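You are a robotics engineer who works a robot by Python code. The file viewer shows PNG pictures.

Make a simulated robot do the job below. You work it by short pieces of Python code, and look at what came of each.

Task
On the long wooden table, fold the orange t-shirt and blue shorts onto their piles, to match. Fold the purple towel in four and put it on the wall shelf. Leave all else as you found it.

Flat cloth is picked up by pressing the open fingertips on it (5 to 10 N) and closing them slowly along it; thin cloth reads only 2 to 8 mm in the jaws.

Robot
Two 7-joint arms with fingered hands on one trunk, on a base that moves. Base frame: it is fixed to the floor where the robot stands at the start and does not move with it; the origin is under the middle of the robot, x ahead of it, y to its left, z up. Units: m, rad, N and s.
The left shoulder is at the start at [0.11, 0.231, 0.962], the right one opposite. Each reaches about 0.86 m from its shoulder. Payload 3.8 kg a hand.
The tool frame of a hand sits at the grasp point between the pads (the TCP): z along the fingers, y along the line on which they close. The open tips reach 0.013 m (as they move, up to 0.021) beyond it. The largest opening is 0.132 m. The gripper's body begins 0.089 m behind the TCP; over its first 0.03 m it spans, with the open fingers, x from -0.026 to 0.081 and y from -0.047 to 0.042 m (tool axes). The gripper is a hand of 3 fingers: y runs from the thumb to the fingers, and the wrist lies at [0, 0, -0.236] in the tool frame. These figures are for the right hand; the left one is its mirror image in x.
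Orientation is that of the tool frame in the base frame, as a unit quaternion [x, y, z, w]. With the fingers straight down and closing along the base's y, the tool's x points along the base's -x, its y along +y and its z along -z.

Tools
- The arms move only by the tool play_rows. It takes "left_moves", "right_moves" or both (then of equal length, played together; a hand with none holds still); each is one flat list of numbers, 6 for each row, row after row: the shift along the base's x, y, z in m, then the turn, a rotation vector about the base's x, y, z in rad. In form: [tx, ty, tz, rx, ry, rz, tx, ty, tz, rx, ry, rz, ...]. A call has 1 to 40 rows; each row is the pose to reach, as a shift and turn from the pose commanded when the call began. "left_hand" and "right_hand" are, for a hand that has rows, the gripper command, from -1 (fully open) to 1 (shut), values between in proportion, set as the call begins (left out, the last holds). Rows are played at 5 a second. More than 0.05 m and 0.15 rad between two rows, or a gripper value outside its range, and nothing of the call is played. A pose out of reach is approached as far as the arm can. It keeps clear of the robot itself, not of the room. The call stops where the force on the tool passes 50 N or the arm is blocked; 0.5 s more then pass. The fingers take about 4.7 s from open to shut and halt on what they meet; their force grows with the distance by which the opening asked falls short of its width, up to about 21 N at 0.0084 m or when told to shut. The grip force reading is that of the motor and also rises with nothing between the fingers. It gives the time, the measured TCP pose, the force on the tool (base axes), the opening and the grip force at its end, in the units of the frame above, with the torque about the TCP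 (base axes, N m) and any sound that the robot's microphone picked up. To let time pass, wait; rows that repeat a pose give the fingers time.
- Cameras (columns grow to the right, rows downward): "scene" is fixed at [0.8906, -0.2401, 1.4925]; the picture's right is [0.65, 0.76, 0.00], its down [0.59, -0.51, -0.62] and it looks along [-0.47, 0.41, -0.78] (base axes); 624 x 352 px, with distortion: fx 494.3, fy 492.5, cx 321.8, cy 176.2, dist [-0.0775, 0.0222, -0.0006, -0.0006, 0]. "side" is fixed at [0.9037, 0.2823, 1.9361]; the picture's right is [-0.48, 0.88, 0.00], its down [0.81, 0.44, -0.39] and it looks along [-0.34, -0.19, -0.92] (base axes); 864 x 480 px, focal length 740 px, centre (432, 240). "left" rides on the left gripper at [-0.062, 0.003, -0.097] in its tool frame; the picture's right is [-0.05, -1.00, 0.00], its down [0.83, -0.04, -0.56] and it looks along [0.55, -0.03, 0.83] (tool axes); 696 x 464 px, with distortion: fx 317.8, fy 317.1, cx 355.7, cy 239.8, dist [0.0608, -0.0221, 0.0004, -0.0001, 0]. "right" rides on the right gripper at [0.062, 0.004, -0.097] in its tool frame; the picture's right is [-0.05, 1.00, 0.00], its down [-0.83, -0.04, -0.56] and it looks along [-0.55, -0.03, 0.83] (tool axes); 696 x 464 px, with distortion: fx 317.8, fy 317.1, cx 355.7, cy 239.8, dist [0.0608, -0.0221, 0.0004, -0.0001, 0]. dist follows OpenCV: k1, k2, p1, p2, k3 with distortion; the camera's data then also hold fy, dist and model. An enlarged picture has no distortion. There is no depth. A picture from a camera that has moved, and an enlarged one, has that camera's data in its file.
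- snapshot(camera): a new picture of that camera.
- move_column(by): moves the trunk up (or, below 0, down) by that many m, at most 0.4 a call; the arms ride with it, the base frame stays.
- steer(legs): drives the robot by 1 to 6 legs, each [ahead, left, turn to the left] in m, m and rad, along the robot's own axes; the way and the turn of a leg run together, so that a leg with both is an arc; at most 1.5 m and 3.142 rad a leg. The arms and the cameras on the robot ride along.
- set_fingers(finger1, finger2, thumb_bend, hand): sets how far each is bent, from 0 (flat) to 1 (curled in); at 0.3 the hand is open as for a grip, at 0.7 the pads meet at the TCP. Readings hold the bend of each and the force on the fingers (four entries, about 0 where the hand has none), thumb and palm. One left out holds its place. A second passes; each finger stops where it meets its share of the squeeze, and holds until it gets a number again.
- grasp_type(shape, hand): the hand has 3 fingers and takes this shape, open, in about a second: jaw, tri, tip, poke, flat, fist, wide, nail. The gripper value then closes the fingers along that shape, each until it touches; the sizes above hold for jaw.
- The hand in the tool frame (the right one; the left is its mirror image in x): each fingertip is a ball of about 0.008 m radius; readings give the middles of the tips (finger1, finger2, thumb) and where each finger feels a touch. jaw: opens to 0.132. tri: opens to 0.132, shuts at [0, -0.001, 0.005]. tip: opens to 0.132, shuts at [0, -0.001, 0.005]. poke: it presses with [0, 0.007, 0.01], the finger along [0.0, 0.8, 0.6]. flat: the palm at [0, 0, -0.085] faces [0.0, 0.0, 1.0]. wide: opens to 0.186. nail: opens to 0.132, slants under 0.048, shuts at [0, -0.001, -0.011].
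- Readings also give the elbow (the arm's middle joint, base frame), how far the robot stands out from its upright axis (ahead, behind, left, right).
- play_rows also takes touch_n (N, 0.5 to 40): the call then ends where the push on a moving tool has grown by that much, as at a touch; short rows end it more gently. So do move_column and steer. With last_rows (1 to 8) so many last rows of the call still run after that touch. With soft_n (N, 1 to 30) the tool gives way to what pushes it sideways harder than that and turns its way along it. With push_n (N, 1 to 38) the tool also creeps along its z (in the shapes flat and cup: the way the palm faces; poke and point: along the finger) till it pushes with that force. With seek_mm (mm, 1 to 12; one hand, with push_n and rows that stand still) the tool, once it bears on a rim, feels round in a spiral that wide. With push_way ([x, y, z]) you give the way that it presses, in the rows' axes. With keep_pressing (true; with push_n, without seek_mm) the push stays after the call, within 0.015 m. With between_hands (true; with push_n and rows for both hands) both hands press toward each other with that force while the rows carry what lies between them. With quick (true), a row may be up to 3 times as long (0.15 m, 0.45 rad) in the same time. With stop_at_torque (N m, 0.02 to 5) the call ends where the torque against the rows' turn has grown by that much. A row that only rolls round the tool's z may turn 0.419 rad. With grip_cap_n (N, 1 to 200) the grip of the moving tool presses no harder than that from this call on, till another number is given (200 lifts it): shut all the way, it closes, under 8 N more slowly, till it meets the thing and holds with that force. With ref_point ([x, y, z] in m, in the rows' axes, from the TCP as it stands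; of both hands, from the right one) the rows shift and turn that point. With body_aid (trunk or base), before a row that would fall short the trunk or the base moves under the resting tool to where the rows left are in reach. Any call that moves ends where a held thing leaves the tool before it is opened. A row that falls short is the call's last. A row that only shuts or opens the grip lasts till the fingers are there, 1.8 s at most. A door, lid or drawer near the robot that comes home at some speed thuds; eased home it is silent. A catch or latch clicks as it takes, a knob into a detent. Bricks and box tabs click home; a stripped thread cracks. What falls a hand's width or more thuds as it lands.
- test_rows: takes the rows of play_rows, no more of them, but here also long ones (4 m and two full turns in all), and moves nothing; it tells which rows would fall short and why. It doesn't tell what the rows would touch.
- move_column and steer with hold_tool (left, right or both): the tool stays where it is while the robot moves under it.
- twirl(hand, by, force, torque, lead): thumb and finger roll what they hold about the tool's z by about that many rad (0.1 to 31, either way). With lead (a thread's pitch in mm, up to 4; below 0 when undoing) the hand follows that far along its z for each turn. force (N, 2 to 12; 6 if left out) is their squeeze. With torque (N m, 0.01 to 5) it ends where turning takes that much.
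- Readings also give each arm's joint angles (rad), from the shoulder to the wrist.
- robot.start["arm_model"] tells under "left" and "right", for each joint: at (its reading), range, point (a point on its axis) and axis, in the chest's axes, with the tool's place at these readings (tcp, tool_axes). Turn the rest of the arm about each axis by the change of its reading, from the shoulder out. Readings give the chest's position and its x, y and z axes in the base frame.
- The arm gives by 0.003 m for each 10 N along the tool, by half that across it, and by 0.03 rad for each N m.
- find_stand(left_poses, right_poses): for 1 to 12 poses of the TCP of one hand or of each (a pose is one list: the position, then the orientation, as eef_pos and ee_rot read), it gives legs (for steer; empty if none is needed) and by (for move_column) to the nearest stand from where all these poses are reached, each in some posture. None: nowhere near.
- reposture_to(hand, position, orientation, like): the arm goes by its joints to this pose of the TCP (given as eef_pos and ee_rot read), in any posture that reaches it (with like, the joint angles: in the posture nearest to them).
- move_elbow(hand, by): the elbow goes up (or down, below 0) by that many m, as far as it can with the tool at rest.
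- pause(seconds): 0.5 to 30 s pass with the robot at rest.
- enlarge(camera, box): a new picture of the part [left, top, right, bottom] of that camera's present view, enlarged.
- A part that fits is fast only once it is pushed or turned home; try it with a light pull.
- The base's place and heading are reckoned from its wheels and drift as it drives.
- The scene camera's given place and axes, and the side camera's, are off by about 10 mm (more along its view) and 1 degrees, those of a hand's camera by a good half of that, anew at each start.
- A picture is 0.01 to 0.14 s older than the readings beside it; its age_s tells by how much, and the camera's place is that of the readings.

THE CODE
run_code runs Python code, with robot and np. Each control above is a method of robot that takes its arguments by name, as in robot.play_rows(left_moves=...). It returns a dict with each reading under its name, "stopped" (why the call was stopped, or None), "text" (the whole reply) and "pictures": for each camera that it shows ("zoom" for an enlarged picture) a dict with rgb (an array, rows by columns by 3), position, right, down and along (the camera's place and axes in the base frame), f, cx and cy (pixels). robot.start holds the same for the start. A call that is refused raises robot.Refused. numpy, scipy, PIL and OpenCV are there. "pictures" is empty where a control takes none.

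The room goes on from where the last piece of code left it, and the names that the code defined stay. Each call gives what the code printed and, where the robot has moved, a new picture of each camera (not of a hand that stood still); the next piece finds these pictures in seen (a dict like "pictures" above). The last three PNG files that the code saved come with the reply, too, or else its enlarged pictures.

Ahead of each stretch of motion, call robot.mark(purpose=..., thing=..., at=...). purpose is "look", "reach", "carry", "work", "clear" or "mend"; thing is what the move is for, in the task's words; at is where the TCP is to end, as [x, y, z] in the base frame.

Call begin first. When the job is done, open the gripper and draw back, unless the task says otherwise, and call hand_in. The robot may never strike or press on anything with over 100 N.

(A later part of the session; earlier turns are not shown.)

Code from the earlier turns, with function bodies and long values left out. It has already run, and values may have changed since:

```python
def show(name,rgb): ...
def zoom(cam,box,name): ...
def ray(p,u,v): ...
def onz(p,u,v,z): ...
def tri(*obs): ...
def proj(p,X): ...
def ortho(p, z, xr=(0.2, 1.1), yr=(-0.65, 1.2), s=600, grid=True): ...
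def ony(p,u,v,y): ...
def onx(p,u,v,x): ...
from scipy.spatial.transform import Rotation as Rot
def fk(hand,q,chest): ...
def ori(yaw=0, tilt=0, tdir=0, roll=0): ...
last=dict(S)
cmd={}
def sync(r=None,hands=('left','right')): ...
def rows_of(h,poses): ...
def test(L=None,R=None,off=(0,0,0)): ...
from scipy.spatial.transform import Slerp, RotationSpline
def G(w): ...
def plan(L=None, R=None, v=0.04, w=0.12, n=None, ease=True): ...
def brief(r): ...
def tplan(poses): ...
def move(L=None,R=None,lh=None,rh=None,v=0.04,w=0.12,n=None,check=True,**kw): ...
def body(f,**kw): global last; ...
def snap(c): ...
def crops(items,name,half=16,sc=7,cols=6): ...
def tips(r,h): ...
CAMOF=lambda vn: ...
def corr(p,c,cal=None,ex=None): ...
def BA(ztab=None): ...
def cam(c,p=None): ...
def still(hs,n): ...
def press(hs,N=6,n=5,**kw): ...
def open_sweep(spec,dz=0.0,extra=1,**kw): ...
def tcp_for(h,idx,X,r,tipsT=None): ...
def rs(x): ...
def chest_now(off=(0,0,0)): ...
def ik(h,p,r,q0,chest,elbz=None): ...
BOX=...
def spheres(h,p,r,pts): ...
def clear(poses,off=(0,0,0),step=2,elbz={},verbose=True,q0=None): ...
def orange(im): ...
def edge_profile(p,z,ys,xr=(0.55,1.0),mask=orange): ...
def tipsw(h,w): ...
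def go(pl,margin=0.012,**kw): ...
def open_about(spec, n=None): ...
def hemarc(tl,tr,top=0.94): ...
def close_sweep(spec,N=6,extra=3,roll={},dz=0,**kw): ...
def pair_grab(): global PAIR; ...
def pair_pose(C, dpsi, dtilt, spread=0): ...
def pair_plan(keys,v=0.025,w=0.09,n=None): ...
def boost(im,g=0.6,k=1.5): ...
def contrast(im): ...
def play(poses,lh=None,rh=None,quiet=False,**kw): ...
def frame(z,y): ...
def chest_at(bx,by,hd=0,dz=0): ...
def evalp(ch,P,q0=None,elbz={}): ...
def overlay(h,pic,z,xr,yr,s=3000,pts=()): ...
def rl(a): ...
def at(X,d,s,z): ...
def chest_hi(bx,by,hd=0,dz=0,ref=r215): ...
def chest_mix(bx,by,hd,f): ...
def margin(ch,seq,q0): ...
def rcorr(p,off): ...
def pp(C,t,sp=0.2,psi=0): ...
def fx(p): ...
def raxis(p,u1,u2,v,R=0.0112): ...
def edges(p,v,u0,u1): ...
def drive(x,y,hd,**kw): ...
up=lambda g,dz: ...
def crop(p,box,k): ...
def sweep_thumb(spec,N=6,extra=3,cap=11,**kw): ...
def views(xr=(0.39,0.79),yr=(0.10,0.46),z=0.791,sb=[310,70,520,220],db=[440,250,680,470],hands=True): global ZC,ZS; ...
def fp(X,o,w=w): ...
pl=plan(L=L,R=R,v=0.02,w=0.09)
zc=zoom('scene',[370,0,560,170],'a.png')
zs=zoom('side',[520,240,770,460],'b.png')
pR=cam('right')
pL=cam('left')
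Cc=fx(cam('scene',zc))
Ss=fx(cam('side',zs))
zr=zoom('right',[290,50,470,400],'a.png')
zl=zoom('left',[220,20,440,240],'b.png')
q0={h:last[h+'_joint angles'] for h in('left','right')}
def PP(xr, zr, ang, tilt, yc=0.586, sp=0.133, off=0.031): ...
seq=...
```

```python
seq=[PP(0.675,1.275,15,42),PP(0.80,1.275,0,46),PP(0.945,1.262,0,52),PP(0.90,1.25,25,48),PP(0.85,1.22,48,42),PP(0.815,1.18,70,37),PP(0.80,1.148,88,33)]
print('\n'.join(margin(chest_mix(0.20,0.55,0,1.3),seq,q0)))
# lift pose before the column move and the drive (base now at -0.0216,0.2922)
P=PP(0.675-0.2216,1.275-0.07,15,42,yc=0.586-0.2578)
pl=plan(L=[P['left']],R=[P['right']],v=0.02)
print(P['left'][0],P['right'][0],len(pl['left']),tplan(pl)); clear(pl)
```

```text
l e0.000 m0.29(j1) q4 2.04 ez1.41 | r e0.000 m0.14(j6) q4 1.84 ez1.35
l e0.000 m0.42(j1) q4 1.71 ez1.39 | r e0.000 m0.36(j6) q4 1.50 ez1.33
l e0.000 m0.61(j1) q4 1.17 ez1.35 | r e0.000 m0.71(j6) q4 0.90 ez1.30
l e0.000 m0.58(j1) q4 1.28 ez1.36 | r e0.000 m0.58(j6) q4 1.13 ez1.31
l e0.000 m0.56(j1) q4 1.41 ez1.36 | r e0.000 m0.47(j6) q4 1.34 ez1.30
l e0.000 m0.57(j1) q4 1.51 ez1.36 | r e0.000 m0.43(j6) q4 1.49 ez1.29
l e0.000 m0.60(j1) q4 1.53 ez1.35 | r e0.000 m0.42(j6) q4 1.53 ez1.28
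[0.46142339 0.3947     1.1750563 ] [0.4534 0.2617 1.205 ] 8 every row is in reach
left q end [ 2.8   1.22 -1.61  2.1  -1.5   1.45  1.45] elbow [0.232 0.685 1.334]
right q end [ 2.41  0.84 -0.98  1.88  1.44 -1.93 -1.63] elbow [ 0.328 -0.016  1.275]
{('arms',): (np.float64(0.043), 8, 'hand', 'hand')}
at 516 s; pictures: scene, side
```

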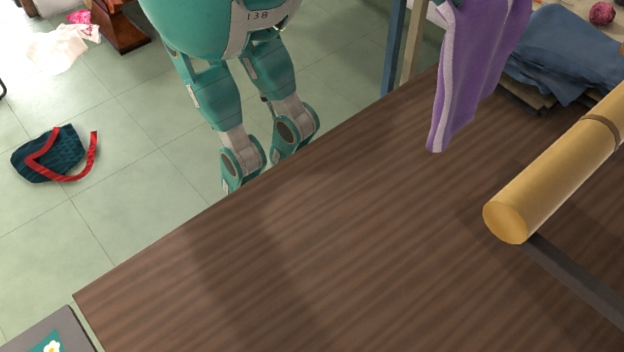

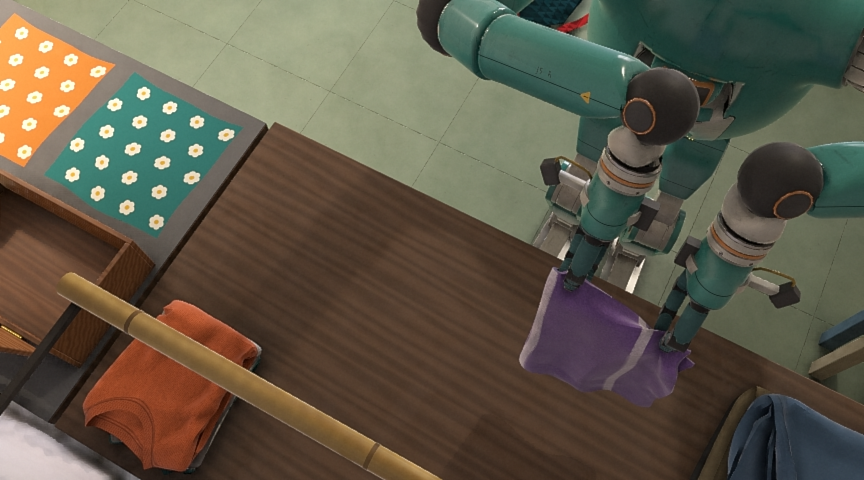

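```python
robot.mark(purpose='carry',thing='purple towel',at=[0.68,0.586,1.26])
r=go(pl)
r=body(robot.move_column,by=0.07)
r=drive(0.20,0.55,0)
```

```text
{('arms',): (np.float64(0.043), 7, 'hand', 'hand')}
t 518.4 stopped: None
  left pos [0.4616, 0.3938, 1.1772] F [0.1, -1.2, -0.6] w 0.0068 ff 16.0 [0.0, 0.0, 0.0, 0.1, 0.1, 0.1] q [2.644, 1.21, -1.405, 2.082, -1.532, 1.564, 1.445] elb [0.2551, 0.6868, 1.3101]
  right pos [0.453, 0.2618, 1.2068] F [0.2, 0.5, -0.6] w 0.0 ff 16.1 [0.0, 0.1, 0.0, 0.0, 0.0, 0.0] q [2.559, 0.908, -1.176, 1.883, 1.548, -1.777, -1.62] elb [0.302, -0.0279, 1.3081]
t 519.9 stopped: None
  left pos [0.4627, 0.3937, 1.2443] F [0.5, -0.6, -0.8] w 0.0068 ff 16.1 [0.0, 0.0, 0.1, 0.0, 0.0, 0.1] q [2.016, 1.038, -0.981, 1.977, -1.737, 1.758, 1.351] elb [0.2719, 0.6751, 1.322]
  right pos [0.4546, 0.2616, 1.274] F [0.2, 0.0, -0.6] w 0.0 ff 16.5 [0.1, 0.0, 0.0, 0.0, 0.1, 0.0] q [2.108, 0.764, -0.949, 1.794, 1.346, -1.885, -1.731] elb [0.2971, -0.0139, 1.3372]
  base [-0.0216, 0.2922, -0.006] chest [-0.0254, 0.2884, 1.1711] [[0.9809, -0.0033, -0.1946], [0.0034, 1.0, 0.0], [0.1945, -0.0006, 0.9809]] travel [-0.466, 0.016] out [0.5, 0.28, 0.45, 0.36]
t 523.0 stopped: None
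  left pos [0.6767, 0.6561, 1.2476] F [0.1, -0.7, -0.8] w 0.0068 ff 16.0 [0.1, 0.0, 0.1, 0.2, 0.0, 0.0] q [2.021, 1.04, -0.979, 1.979, -1.735, 1.759, 1.354] elb [0.485, 0.937, 1.3229]
  right pos [0.6694, 0.5242, 1.2771] F [0.3, 0.2, -0.3] w 0.0 ff 15.8 [0.0, 0.0, 0.0, 0.2, 0.0, 0.1] q [2.114, 0.766, -0.948, 1.796, 1.347, -1.887, -1.73] elb [0.5151, 0.2481, 1.339]
  base [0.1942, 0.5482, 0.003] chest [0.1903, 0.5474, 1.1709] [[0.981, 0.0039, -0.1939], [-0.0038, 1.0, 0.0006], [0.1939, 0.0002, 0.981]] travel [-0.466, 0.015] out [0.5, 0.28, 0.45, 0.36]
at 523 s; pictures: scene, right, left, side
```

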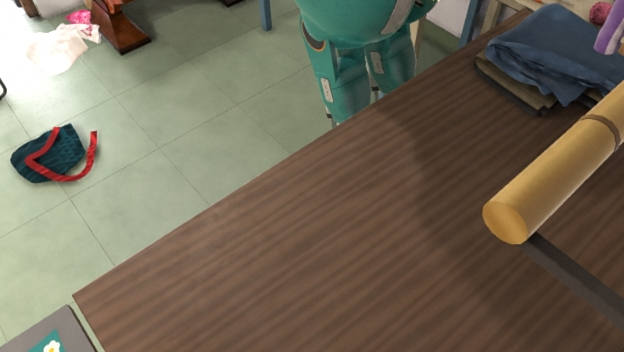

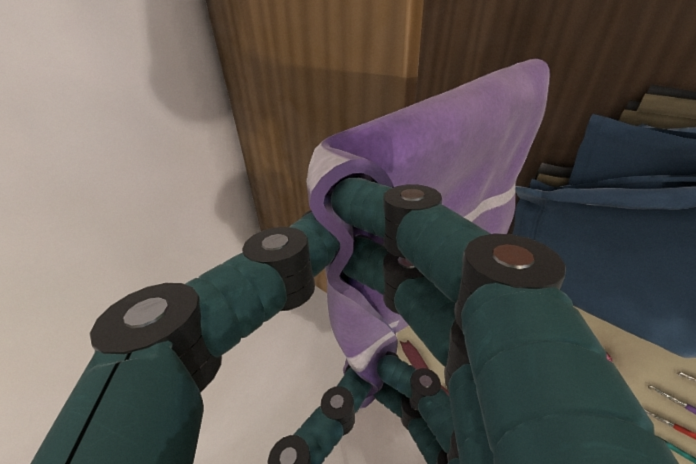

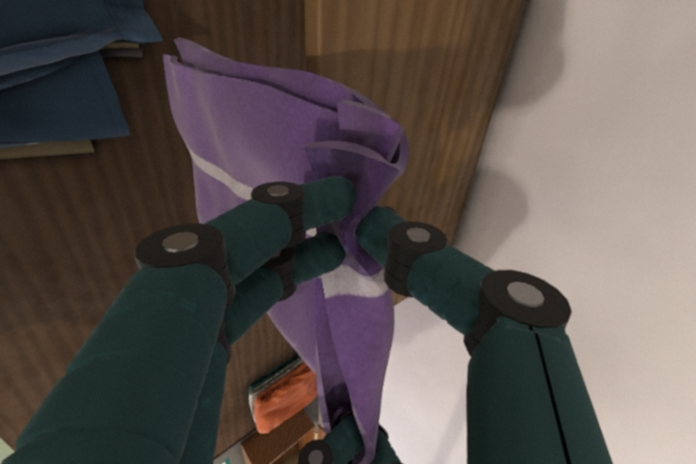

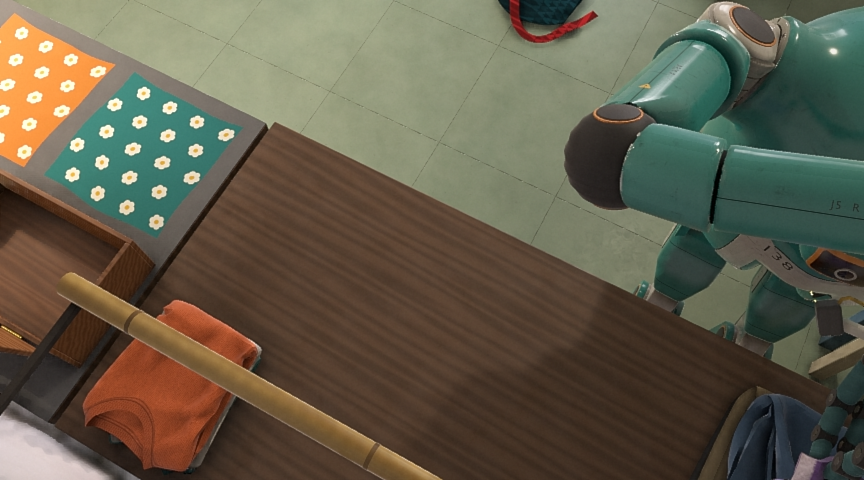

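```python
pR=cam('right'); pL=cam('left')
for nm,p,pts,z in [('R edge',pR,[(423,10),(418,90)],1.125),('R wall',pR,[(208,10),(260,230)],1.125),('L edge',pL,[(318,10),(320,60)],1.121),('L wall',pL,[(528,10),(455,245)],1.121)]:
    print(nm,[onz(p,u,v,z).round(3) for u,v in pts])
K=[PP(0.80,1.275,0,46,yc=0.588),PP(0.885,1.268,-3,50,yc=0.588),PP(0.94,1.262,-3,52,yc=0.588)]
pl=plan(L=[k['left'] for k in K],R=[k['right'] for k in K],v=0.02)
print(len(pl['left']),tplan(pl)); b=clear(pl,step=1)
```

```text
R edge [array([0.743, 0.457, 1.125]), array([0.743, 0.503, 1.125])]
R wall [array([1.022, 0.443, 1.125]), array([1.034, 0.735, 1.125])]
L edge [array([0.757, 0.729, 1.121]), array([0.758, 0.702, 1.121])]
L wall [array([1.042, 0.743, 1.121]), array([1.027, 0.434, 1.121])]
17 every row is in reach
left q end [ 1.95  0.69 -1.15  1.05 -2.09  1.24  0.82] elbow [0.538 0.84  1.282]
right q end [ 2.07  0.44 -1.12  0.73  1.03 -1.27 -2.37] elbow [0.538 0.345 1.3  ]
{('arms',): (np.float64(0.042), 3, 'hand', 'hand')}
at 526 s; pictures: scene, side
```

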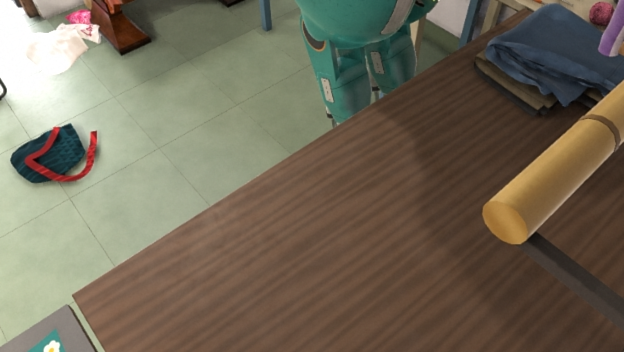

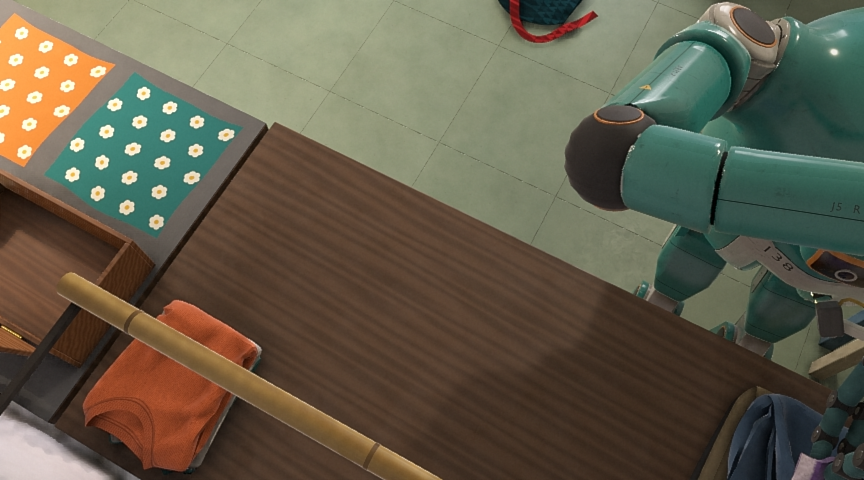

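```python
robot.mark(purpose='carry',thing='purple towel',at=[0.94,0.588,1.25])
r=go(pl)
def sviews(xr=(0.70,1.02),yr=(0.43,0.75),zl=1.126,zr=1.130,s=2300):
    global pL,pR
    pL=cam('left',snap('left')); pR=cam('right',snap('right'))
    show('a.png',np.hstack([overlay('left',pL,zl,xr,yr,s),overlay('right',pR,zr,xr,yr,s)]))
    print(tips(last,'left').round(4)); print(tips(last,'right').round(4))
sviews()
```

```text
{('arms',): (np.float64(0.042), 3, 'hand', 'hand')}
t 529.6 stopped: None
  left pos [0.939, 0.6551, 1.2312] F [-0.1, -0.2, -1.0] w 0.0065 ff 16.0 [0.0, 0.0, 0.1, 0.0, 0.0, 0.0] q [1.948, 0.688, -1.131, 1.047, -2.1, 1.255, 0.82] elb [0.5399, 0.8399, 1.2799]
  right pos [0.9403, 0.5224, 1.2618] F [-0.3, -0.4, 0.0] w 0.0 ff 16.3 [0.1, 0.1, 0.1, 0.0, 0.0, 0.0] q [2.096, 0.454, -1.189, 0.737, 1.098, -1.246, -2.361] elb [0.5369, 0.3449, 1.306]
[[0.9406 0.6663 1.2253]
 [0.936  0.6423 1.2227]
 [0.9491 0.6549 1.2387]]
[[0.943  0.5105 1.2552]
 [0.9425 0.5352 1.2553]
 [0.9483 0.5222 1.266 ]]
at 530 s; pictures: scene, right, left, side, a.png
```

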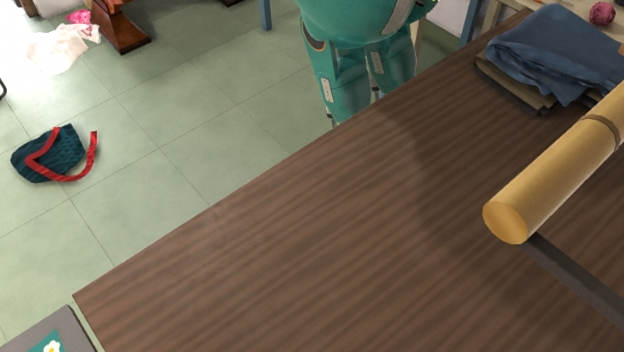

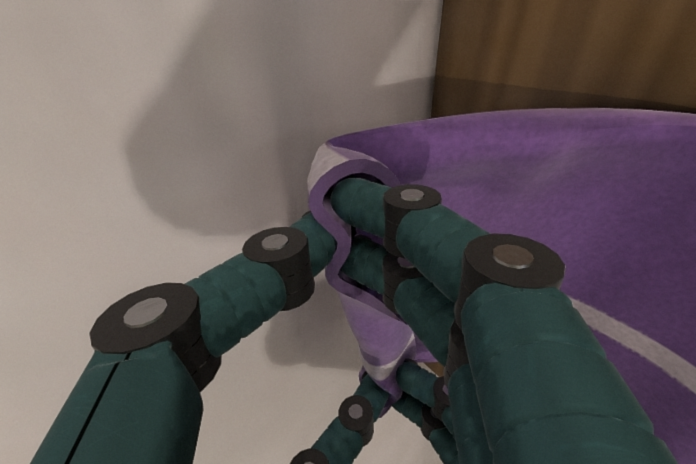

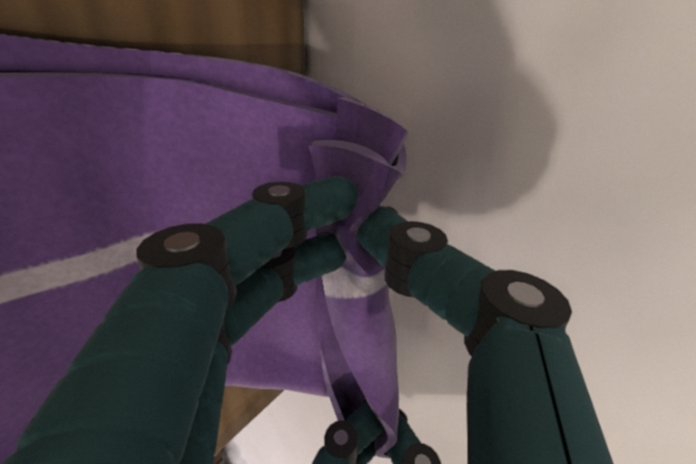

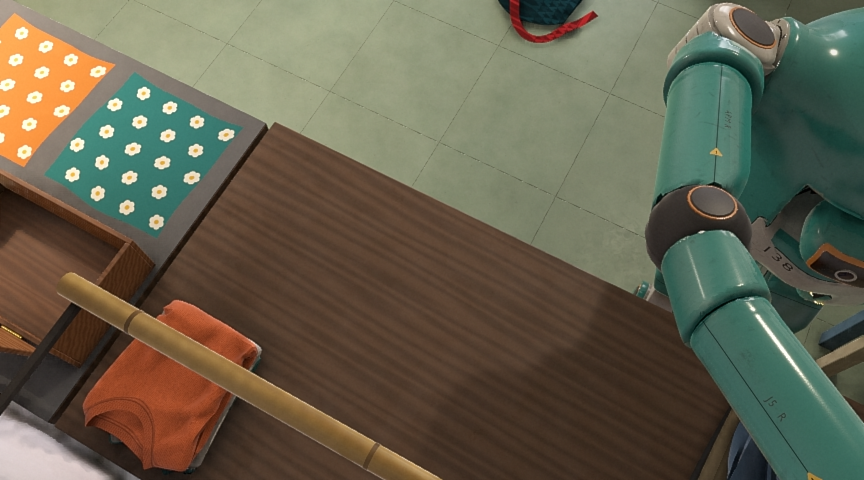

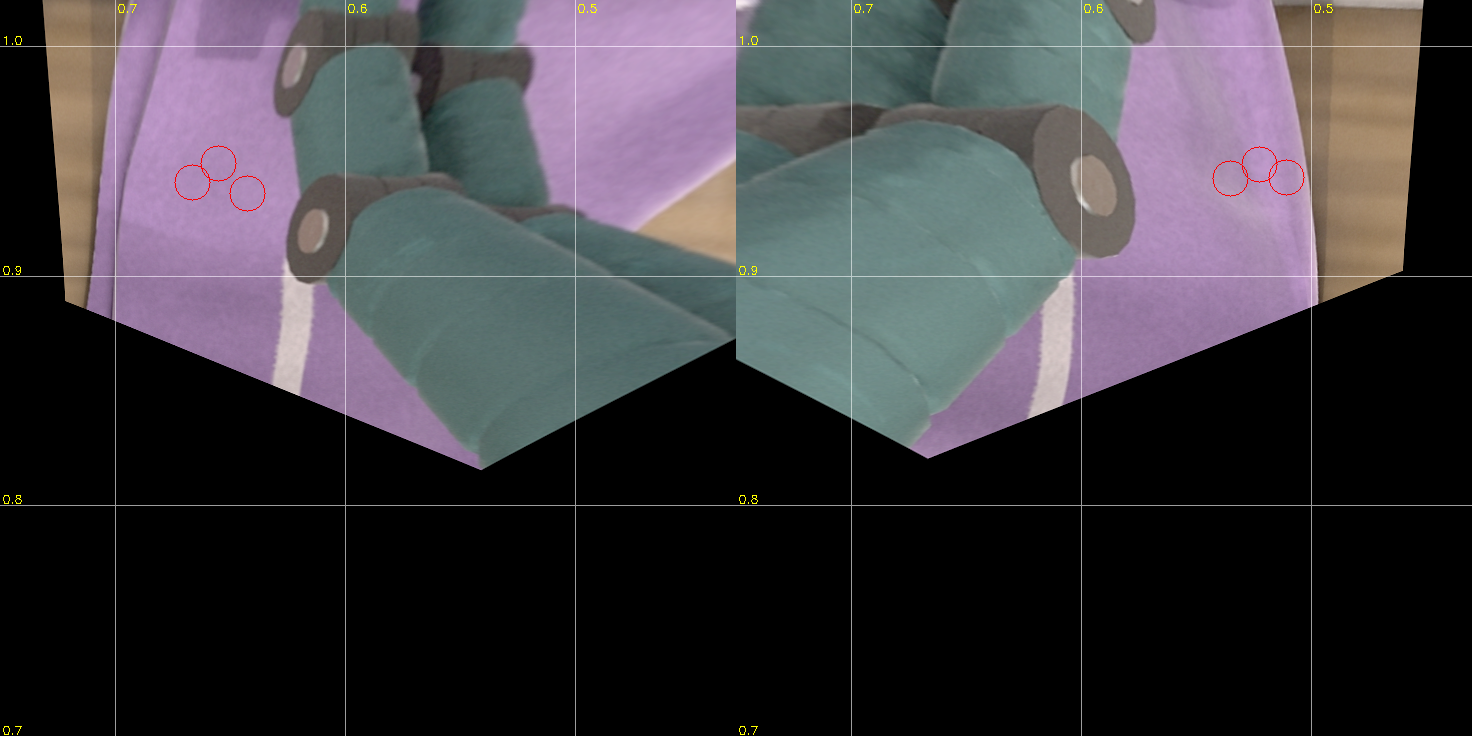

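```python
K=[PP(0.905,1.25,20,45,yc=0.589),PP(0.87,1.228,40,38,yc=0.59),PP(0.842,1.203,55,32,yc=0.59)]
pl=plan(L=[k['left'] for k in K],R=[k['right'] for k in K],v=0.016)
robot.mark(purpose='work',thing='purple towel',at=[0.855,0.59,1.195])
r=go(pl)
sviews()
```

```text
{('arms',): (np.float64(0.043), 9, 'hand', 'hand')}
t 532.0 stopped: None
  left pos [0.8679, 0.6578, 1.1851] F [-0.1, -0.6, -0.8] w 0.0061 ff 15.6 [0.0, 0.0, 0.0, 0.1, 0.0, 0.0] q [1.939, 0.71, -1.091, 1.103, -1.864, 1.538, 0.791] elb [0.5379, 0.8478, 1.2799]
  right pos [0.8432, 0.5246, 1.2033] F [0.7, 0.1, -0.4] w 0.0 ff 15.5 [0.0, 0.0, 0.1, 0.1, 0.0, 0.0] q [2.037, 0.555, -1.114, 1.038, 1.281, -1.59, -2.239] elb [0.5411, 0.3078, 1.2969]
[[0.8657 0.6698 1.1773]
 [0.8623 0.645  1.1781]
 [0.8783 0.6578 1.1884]]
[[0.8435 0.5127 1.1962]
 [0.8431 0.5374 1.1964]
 [0.8522 0.5244 1.2046]]
at 532 s; pictures: scene, right, left, side, a.png
```

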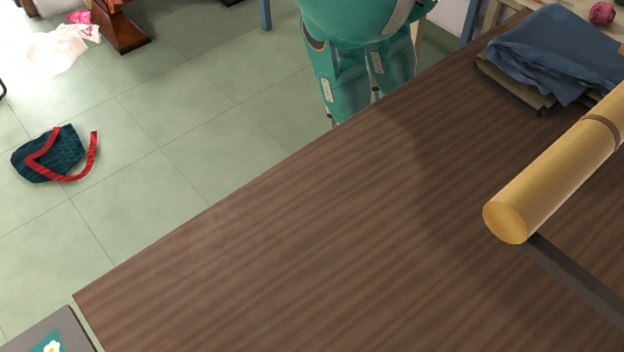

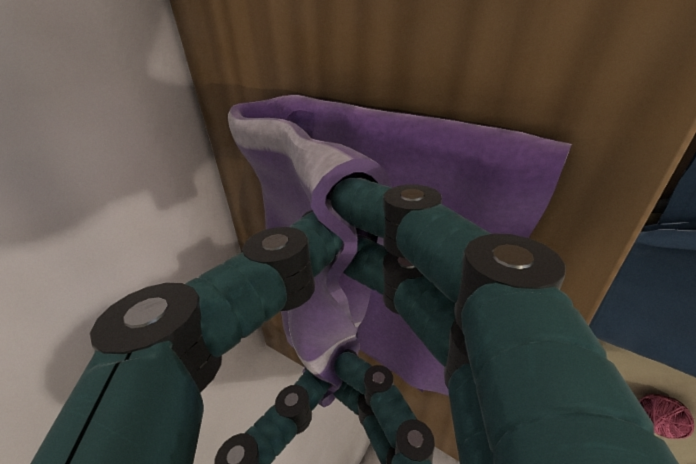

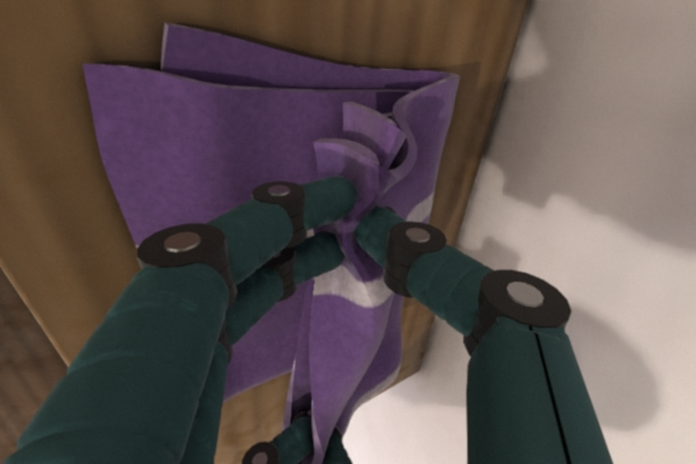

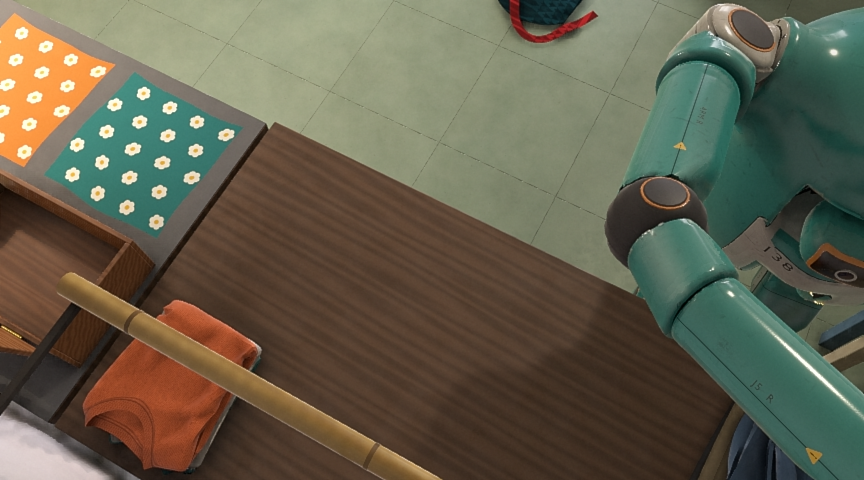

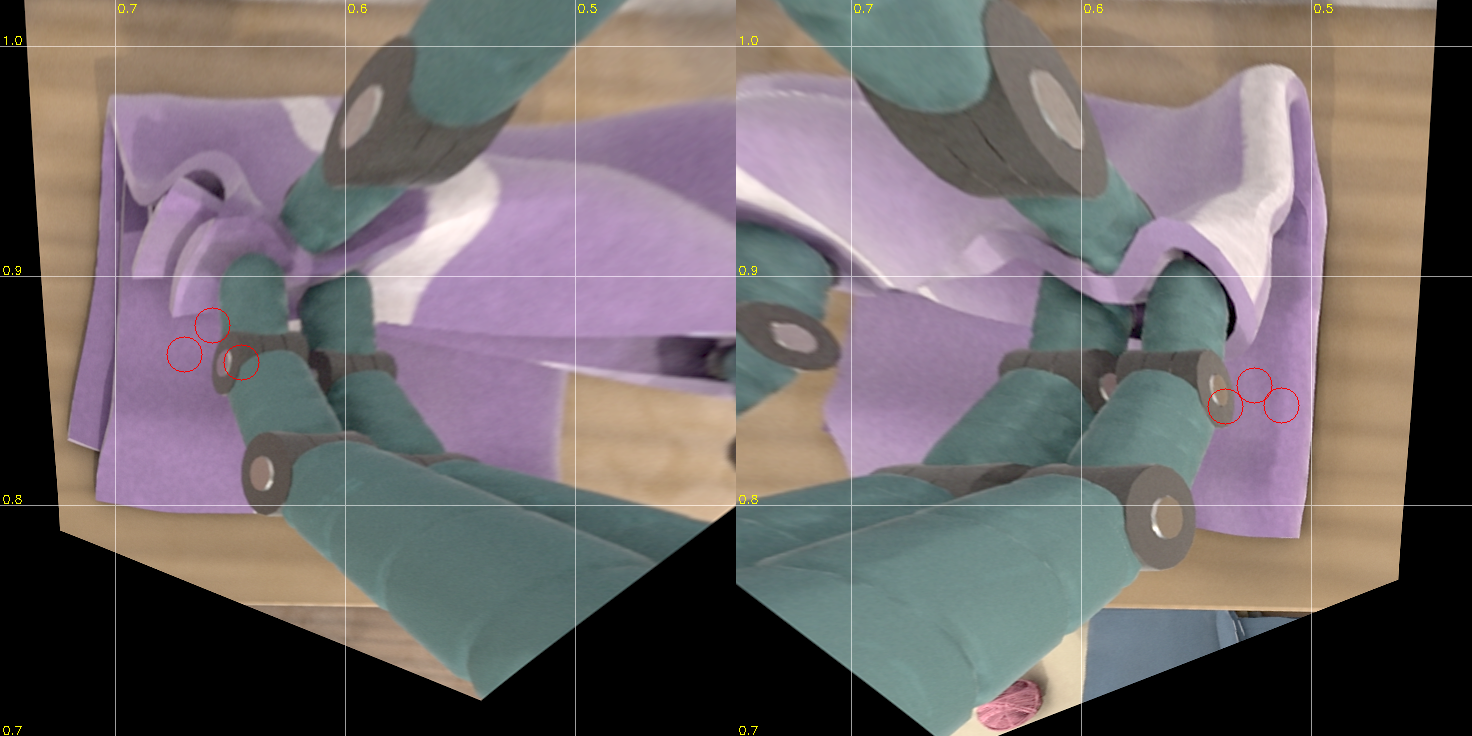

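```python
L=[((0.858,0.661,1.168),ori(88,30,-2)),((0.852,0.664,1.152),ori(86,28,-4))]
R=[((0.819,0.53,1.177),ori(88,30,-2)),((0.804,0.534,1.154),ori(86,28,-4))]
pl=plan(L=L,R=R,v=0.011)
robot.mark(purpose='work',thing='purple towel',at=[0.828,0.6,1.153])
r=go(pl,margin=0.003)
sviews(zl=1.127,zr=1.131)
```

```text
{('left', 'shelf'): (np.float64(0.033), 7, 'hand'), ('right', 'shelf'): (np.float64(0.035), 7, 'hand'), ('arms',): (np.float64(0.042), 1, 'hand', 'hand')}
t 533.9 stopped: None
  left pos [0.8518, 0.665, 1.1527] F [-1.1, -0.8, 1.6] w 0.0061 ff 16.1 [0.1, 0.0, 0.0, 0.1, 0.1, 0.0] q [1.873, 0.756, -1.075, 1.183, -1.81, 1.545, 0.75] elb [0.5379, 0.8679, 1.2629]
  right pos [0.8045, 0.5352, 1.1543] F [1.7, 1.4, 0.5] w 0.0 ff 16.4 [0.0, 0.1, 0.1, 0.0, 0.0, 0.0] q [1.979, 0.571, -1.143, 1.22, 1.312, -1.642, -2.019] elb [0.5458, 0.298, 1.2799]
[[0.8518 0.6773 1.1459]
 [0.8448 0.6526 1.1462]
 [0.8624 0.6643 1.1553]]
[[0.8034 0.5233 1.1472]
 [0.8048 0.548  1.1474]
 [0.8135 0.5343 1.1549]]
at 534 s; pictures: scene, right, left, side, a.png
```

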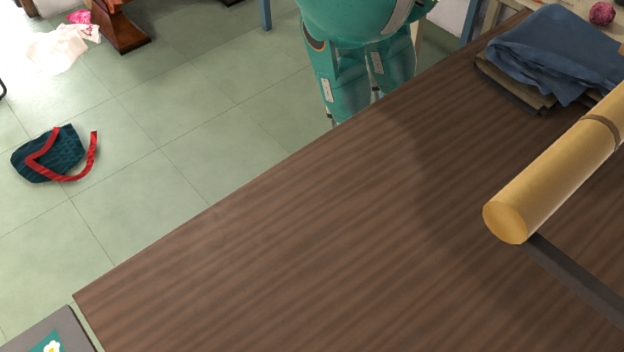

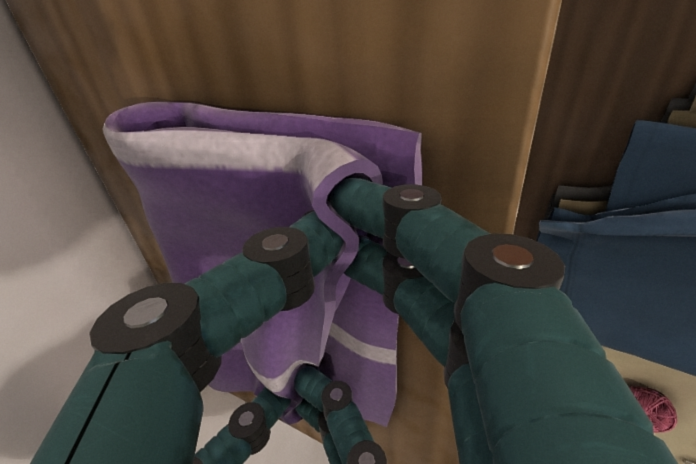

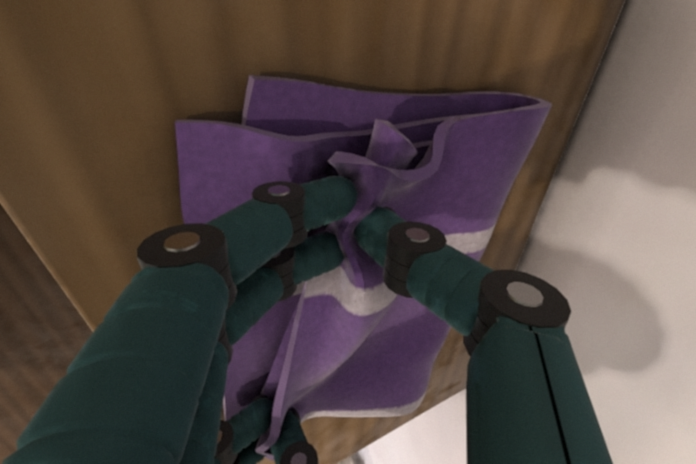

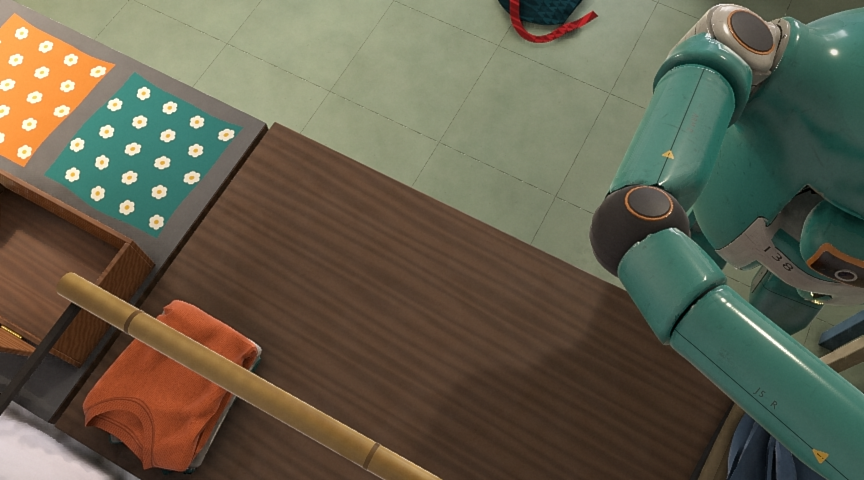

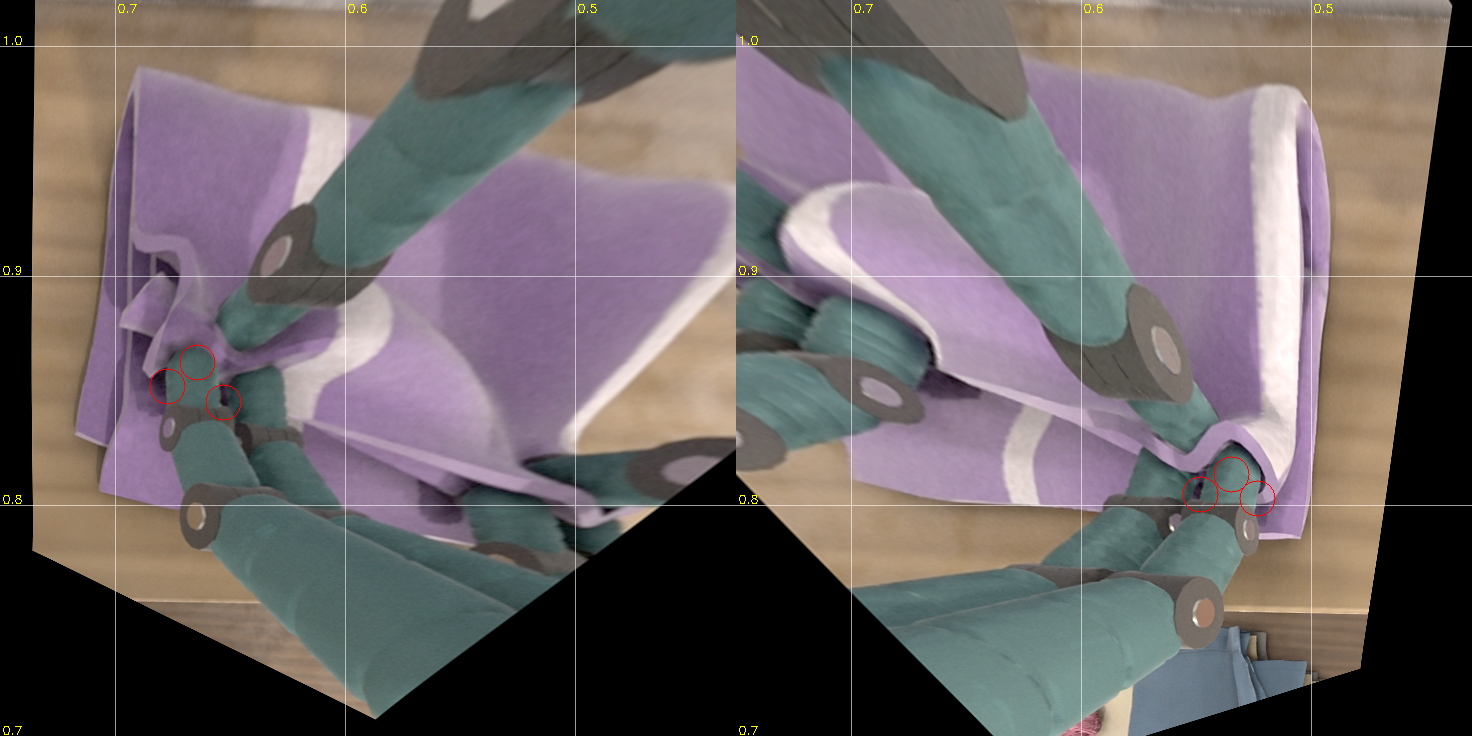

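```python
def rel(h,n=10,w1=0.052,t1=12,up=0.03):
    p,r0=cmd[h]; w0=max(last[h+'_gripper_width'],0); X0=p+r0.apply(tipsw(h,w0)[2]); sl=Slerp([0,1],Rot.concatenate([r0,ori(88,t1,-2)])); L=[]
    for i in range(n):
        u=(i+1)/n; w=min(w1,w0+0.0056*(i+1))
        dz=up*(0.55*u+0.45*u*u) if h=='left' else up*(1.2*u-0.2*u*u)
        L.append(tcp_for(h,2,X0+[0.002*u,0,dz],sl(u),tipsw(h,w)))
    return L
pl={h:rel(h) for h in('left','right')}
for h in pl: print(h,[ (p+o.apply(np.mean(tipsw(h,min(0.052,max(last[h+'_gripper_width'],0)+0.0056*(i+1)))[:2],0)))[[0,2]].round(3).tolist() for i,(p,o) in enumerate(pl[h])])
print(tplan(pl))
```

```text
left [[0.84, 1.142], [0.834, 1.143], [0.829, 1.144], [0.824, 1.145], [0.818, 1.147], [0.813, 1.15], [0.807, 1.153], [0.801, 1.157], [0.8, 1.163], [0.799, 1.169]]
right [[0.795, 1.147], [0.789, 1.149], [0.784, 1.151], [0.779, 1.153], [0.773, 1.155], [0.768, 1.157], [0.762, 1.16], [0.756, 1.163], [0.751, 1.165], [0.749, 1.169]]
every row is in reach
at 534 s; pictures: scene, side
```

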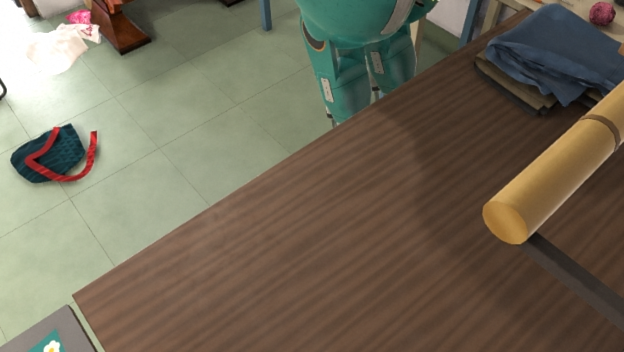

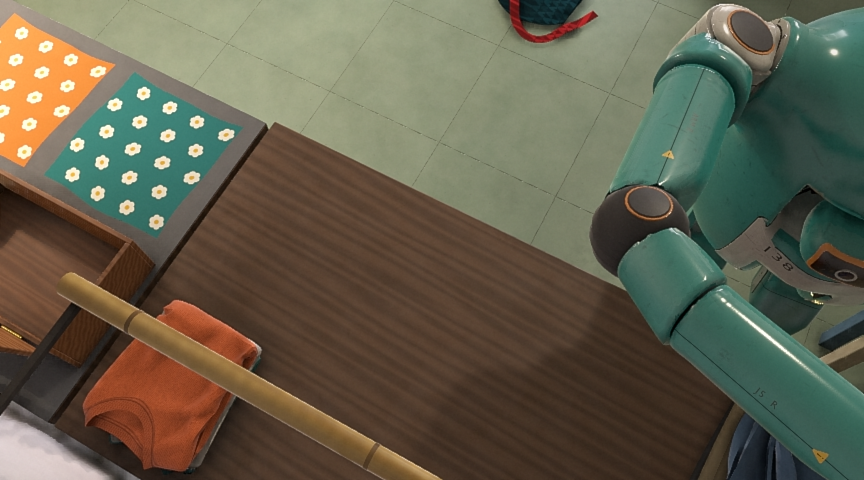

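```python
def rel(h,zs,w1=0.052,t1=14):
    p,r0=cmd[h]; w0=max(last[h+'_gripper_width'],0); X0=p+r0.apply(tipsw(h,w0)[2]); sl=Slerp([0,1],Rot.concatenate([r0,ori(88,t1,-2)])); L=[]; n=len(zs)
    for i in range(n):
        u=min(1,(i+1)/9); w=min(w1,w0+0.0056*(i+1)); T=tipsw(h,w); o=sl(u)
        q,_=tcp_for(h,2,X0+[0.002*u,0,0],o,T); q[2]+=zs[i]-(q+o.apply(np.mean(T[:2],0)))[2]; L.append((q,o))
    return L
pl={'left':rel('left',[1.151,1.153,1.155,1.157,1.159,1.161,1.164,1.168,1.174,1.183,1.194,1.204,1.21]),
    'right':rel('right',[1.151,1.154,1.157,1.160,1.163,1.166,1.170,1.174,1.180,1.188,1.197,1.205,1.21])}
robot.mark(purpose='clear',thing='purple towel',at=[0.81,0.6,1.22])
r=go(pl,margin=0.003,lh=G(0.052),rh=G(0.052))
sviews(zl=1.133,zr=1.137)
```

```text
{('left', 'shelf'): (np.float64(0.043), 0, 'hand'), ('right', 'shelf'): (np.float64(0.042), 0, 'hand'), ('arms',): (np.float64(0.045), 7, 'hand', 'hand')}
t 537.0 stopped: None
  left pos [0.8323, 0.6651, 1.2228] F [0.0, -0.2, -1.0] w 0.0518 ff 0.0 [0.0, 0.0, 0.0, 0.1, 0.0, 0.0] q [2.115, 0.532, -1.091, 0.564, -1.682, 1.812, 0.459] elb [0.5309, 0.7779, 1.3199]
  right pos [0.781, 0.5356, 1.2225] F [0.3, -0.4, -0.7] w 0.0522 ff 0.1 [0.0, 0.1, 0.0, 0.0, 0.0, 0.0] q [2.142, 0.443, -1.066, 0.773, 1.484, -1.855, -2.306] elb [0.5301, 0.352, 1.322]
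[[0.8011 0.6781 1.21  ]
 [0.7997 0.654  1.2096]
 [0.867  0.664  1.2277]]
[[0.7485 0.5245 1.2092]
 [0.7496 0.5482 1.2095]
 [0.8164 0.5335 1.2277]]
at 537 s; pictures: scene, right, left, side, a.png
```

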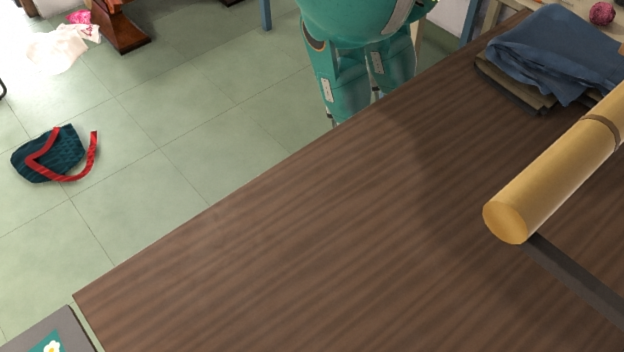

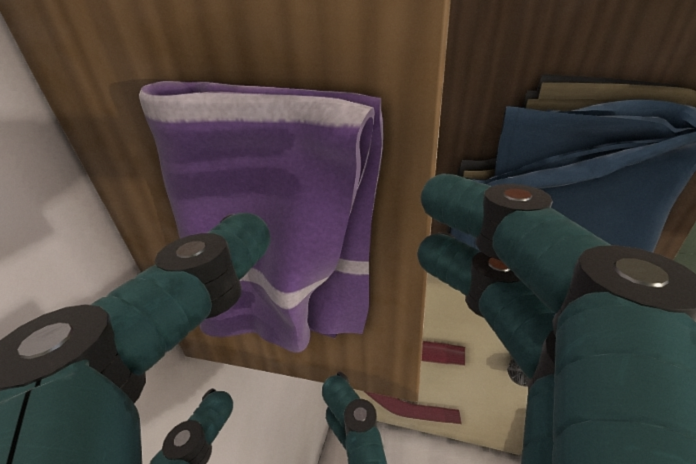

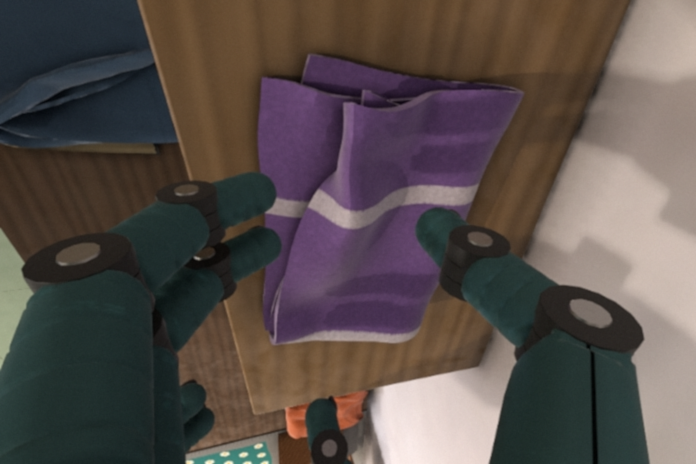

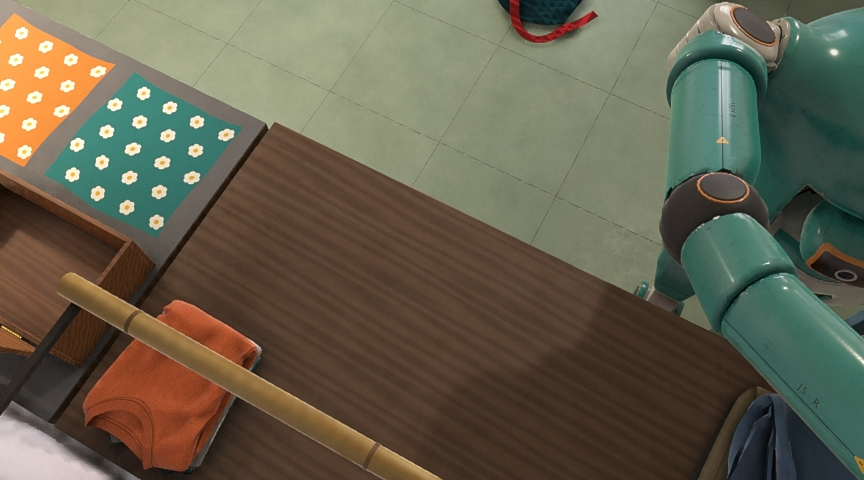

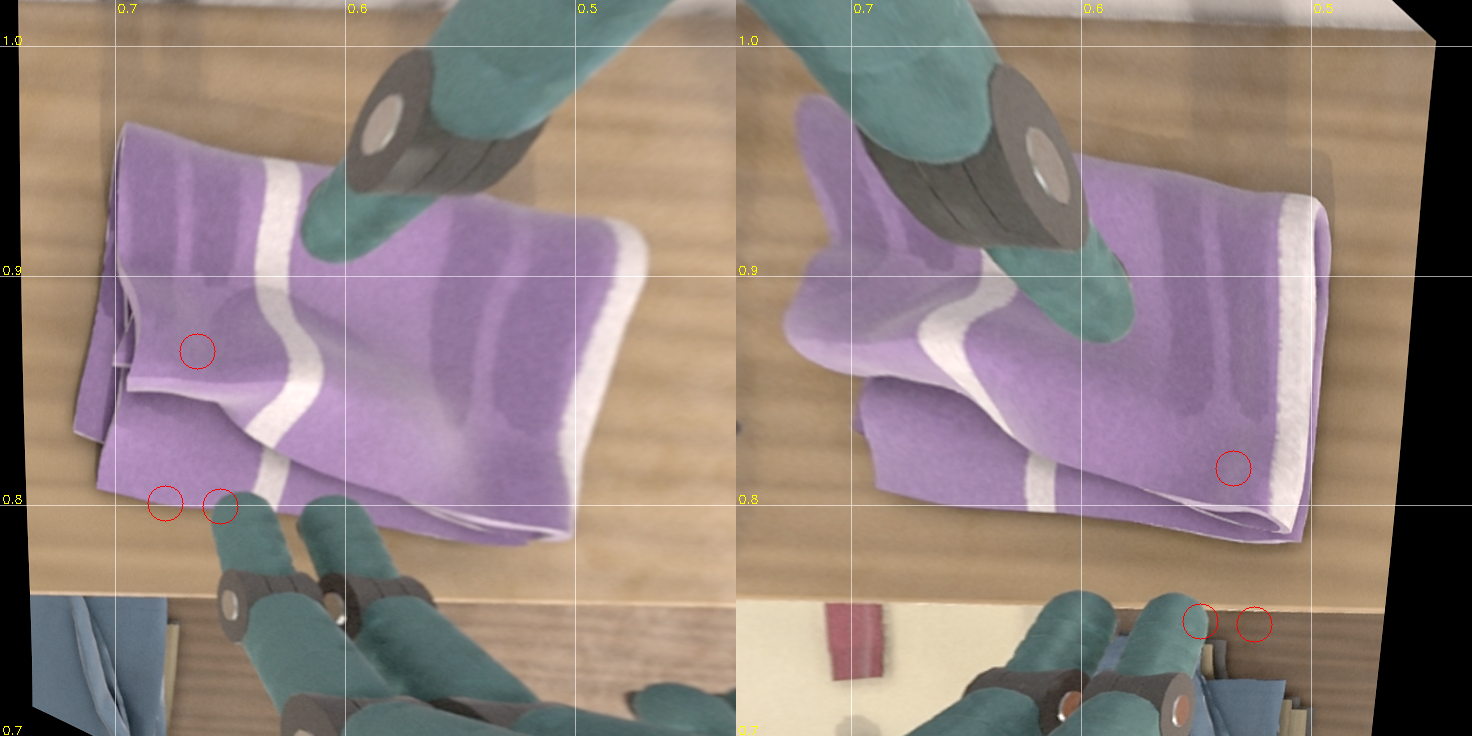

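```python
zl=zoom('left',[250,40,470,240],'a.png'); show('a.png',boost(zl['rgb'],0.7,1.5))
zr=zoom('right',[220,230,390,370],'b.png'); show('b.png',boost(zr['rgb'][::-1,::-1],0.7,1.6))
zl2=zoom('left',[285,65,440,140],'c.png'); show('c.png',boost(zl2['rgb'],0.7,1.6))
```

```text
at 537 s; pictures: a.png, b.png, c.png
```

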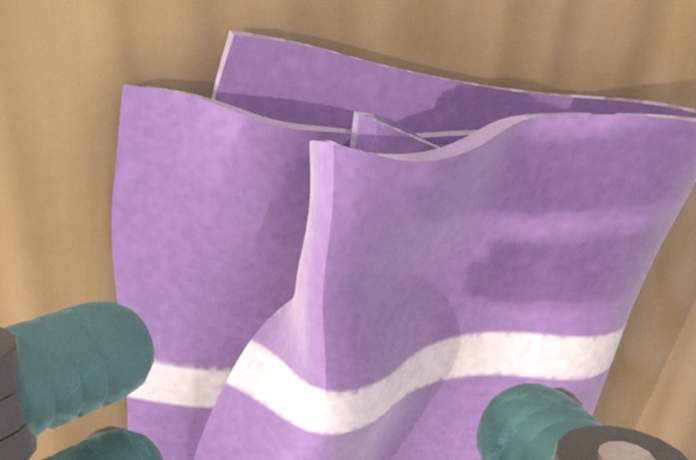

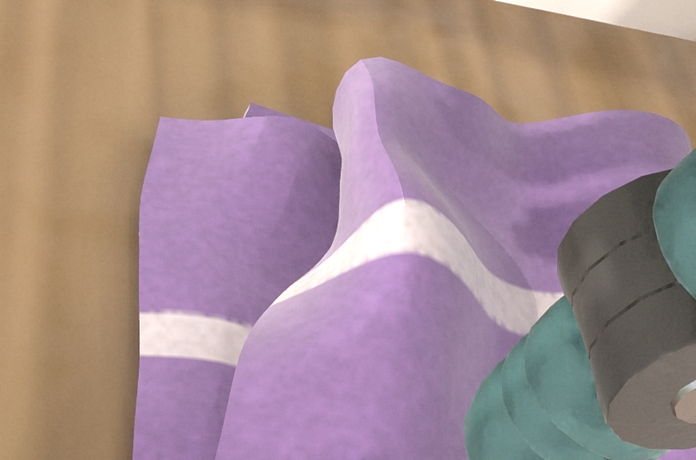

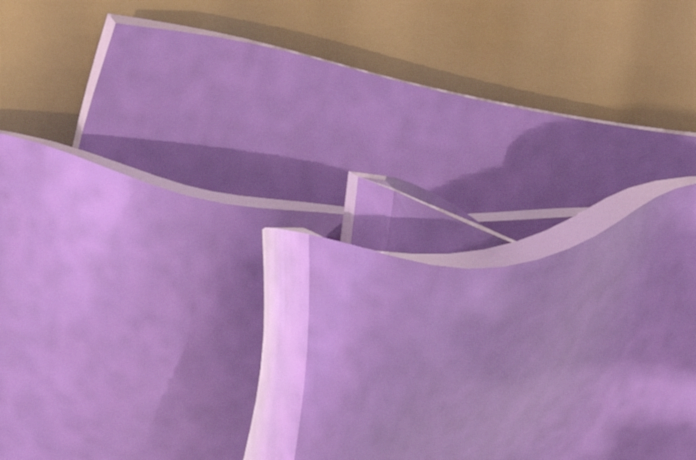

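```python
ZL=cam('left',zl); ZR=cam('right',zr); H,W=zr['rgb'].shape[:2]; print(H,W)
f=lambda u,v:(ZR,W-1-u,H-1-v)
print('crest corner',tri((ZL,325,143),f(372,58)))
print('stripe crest',tri((ZL,325,393),f(405,199)),tri((ZL,335,434),f(410,254)))
print('2nd layer corner',tri((ZL,123,86),f(161,118)))
print('lowest corner',tri((ZL,233,32),f(251,104)))
print('stripe hem',tri((ZL,252,340),f(300,277)),tri((ZL,226,385),f(272,305)))
print('dip',tri((ZL,520,116),f(520,124)))
ZL2=cam('left',zl2)
for z in(1.14,1.15,1.16): print(z,'inner crest',onz(ZL2,365,175,z).round(3))
```

```text
460 696
crest corner (array([0.8534, 0.6973, 1.1582]), [0.0054, 0.0054])
stripe crest (array([0.8501, 0.6401, 1.164 ]), [0.0032, 0.0032]) (array([0.8517, 0.6266, 1.1611]), [0.0014, 0.0014])
2nd layer corner (array([0.8099, 0.7057, 1.1234]), [0.0022, 0.0022])
lowest corner (array([0.8368, 0.7164, 1.124 ]), [0.0027, 0.0027])
stripe hem (array([0.8365, 0.6423, 1.1335]), [0.0033, 0.0033]) (array([0.8276, 0.6306, 1.1357]), [0.0027, 0.0027])
dip (array([0.9056, 0.6988, 1.1432]), [0.0048, 0.0048])
1.14 inner crest [0.861 0.702 1.14 ]
1.15 inner crest [0.859 0.703 1.15 ]
1.16 inner crest [0.856 0.705 1.16 ]
at 537 s; pictures: none, as the robot has not moved
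```

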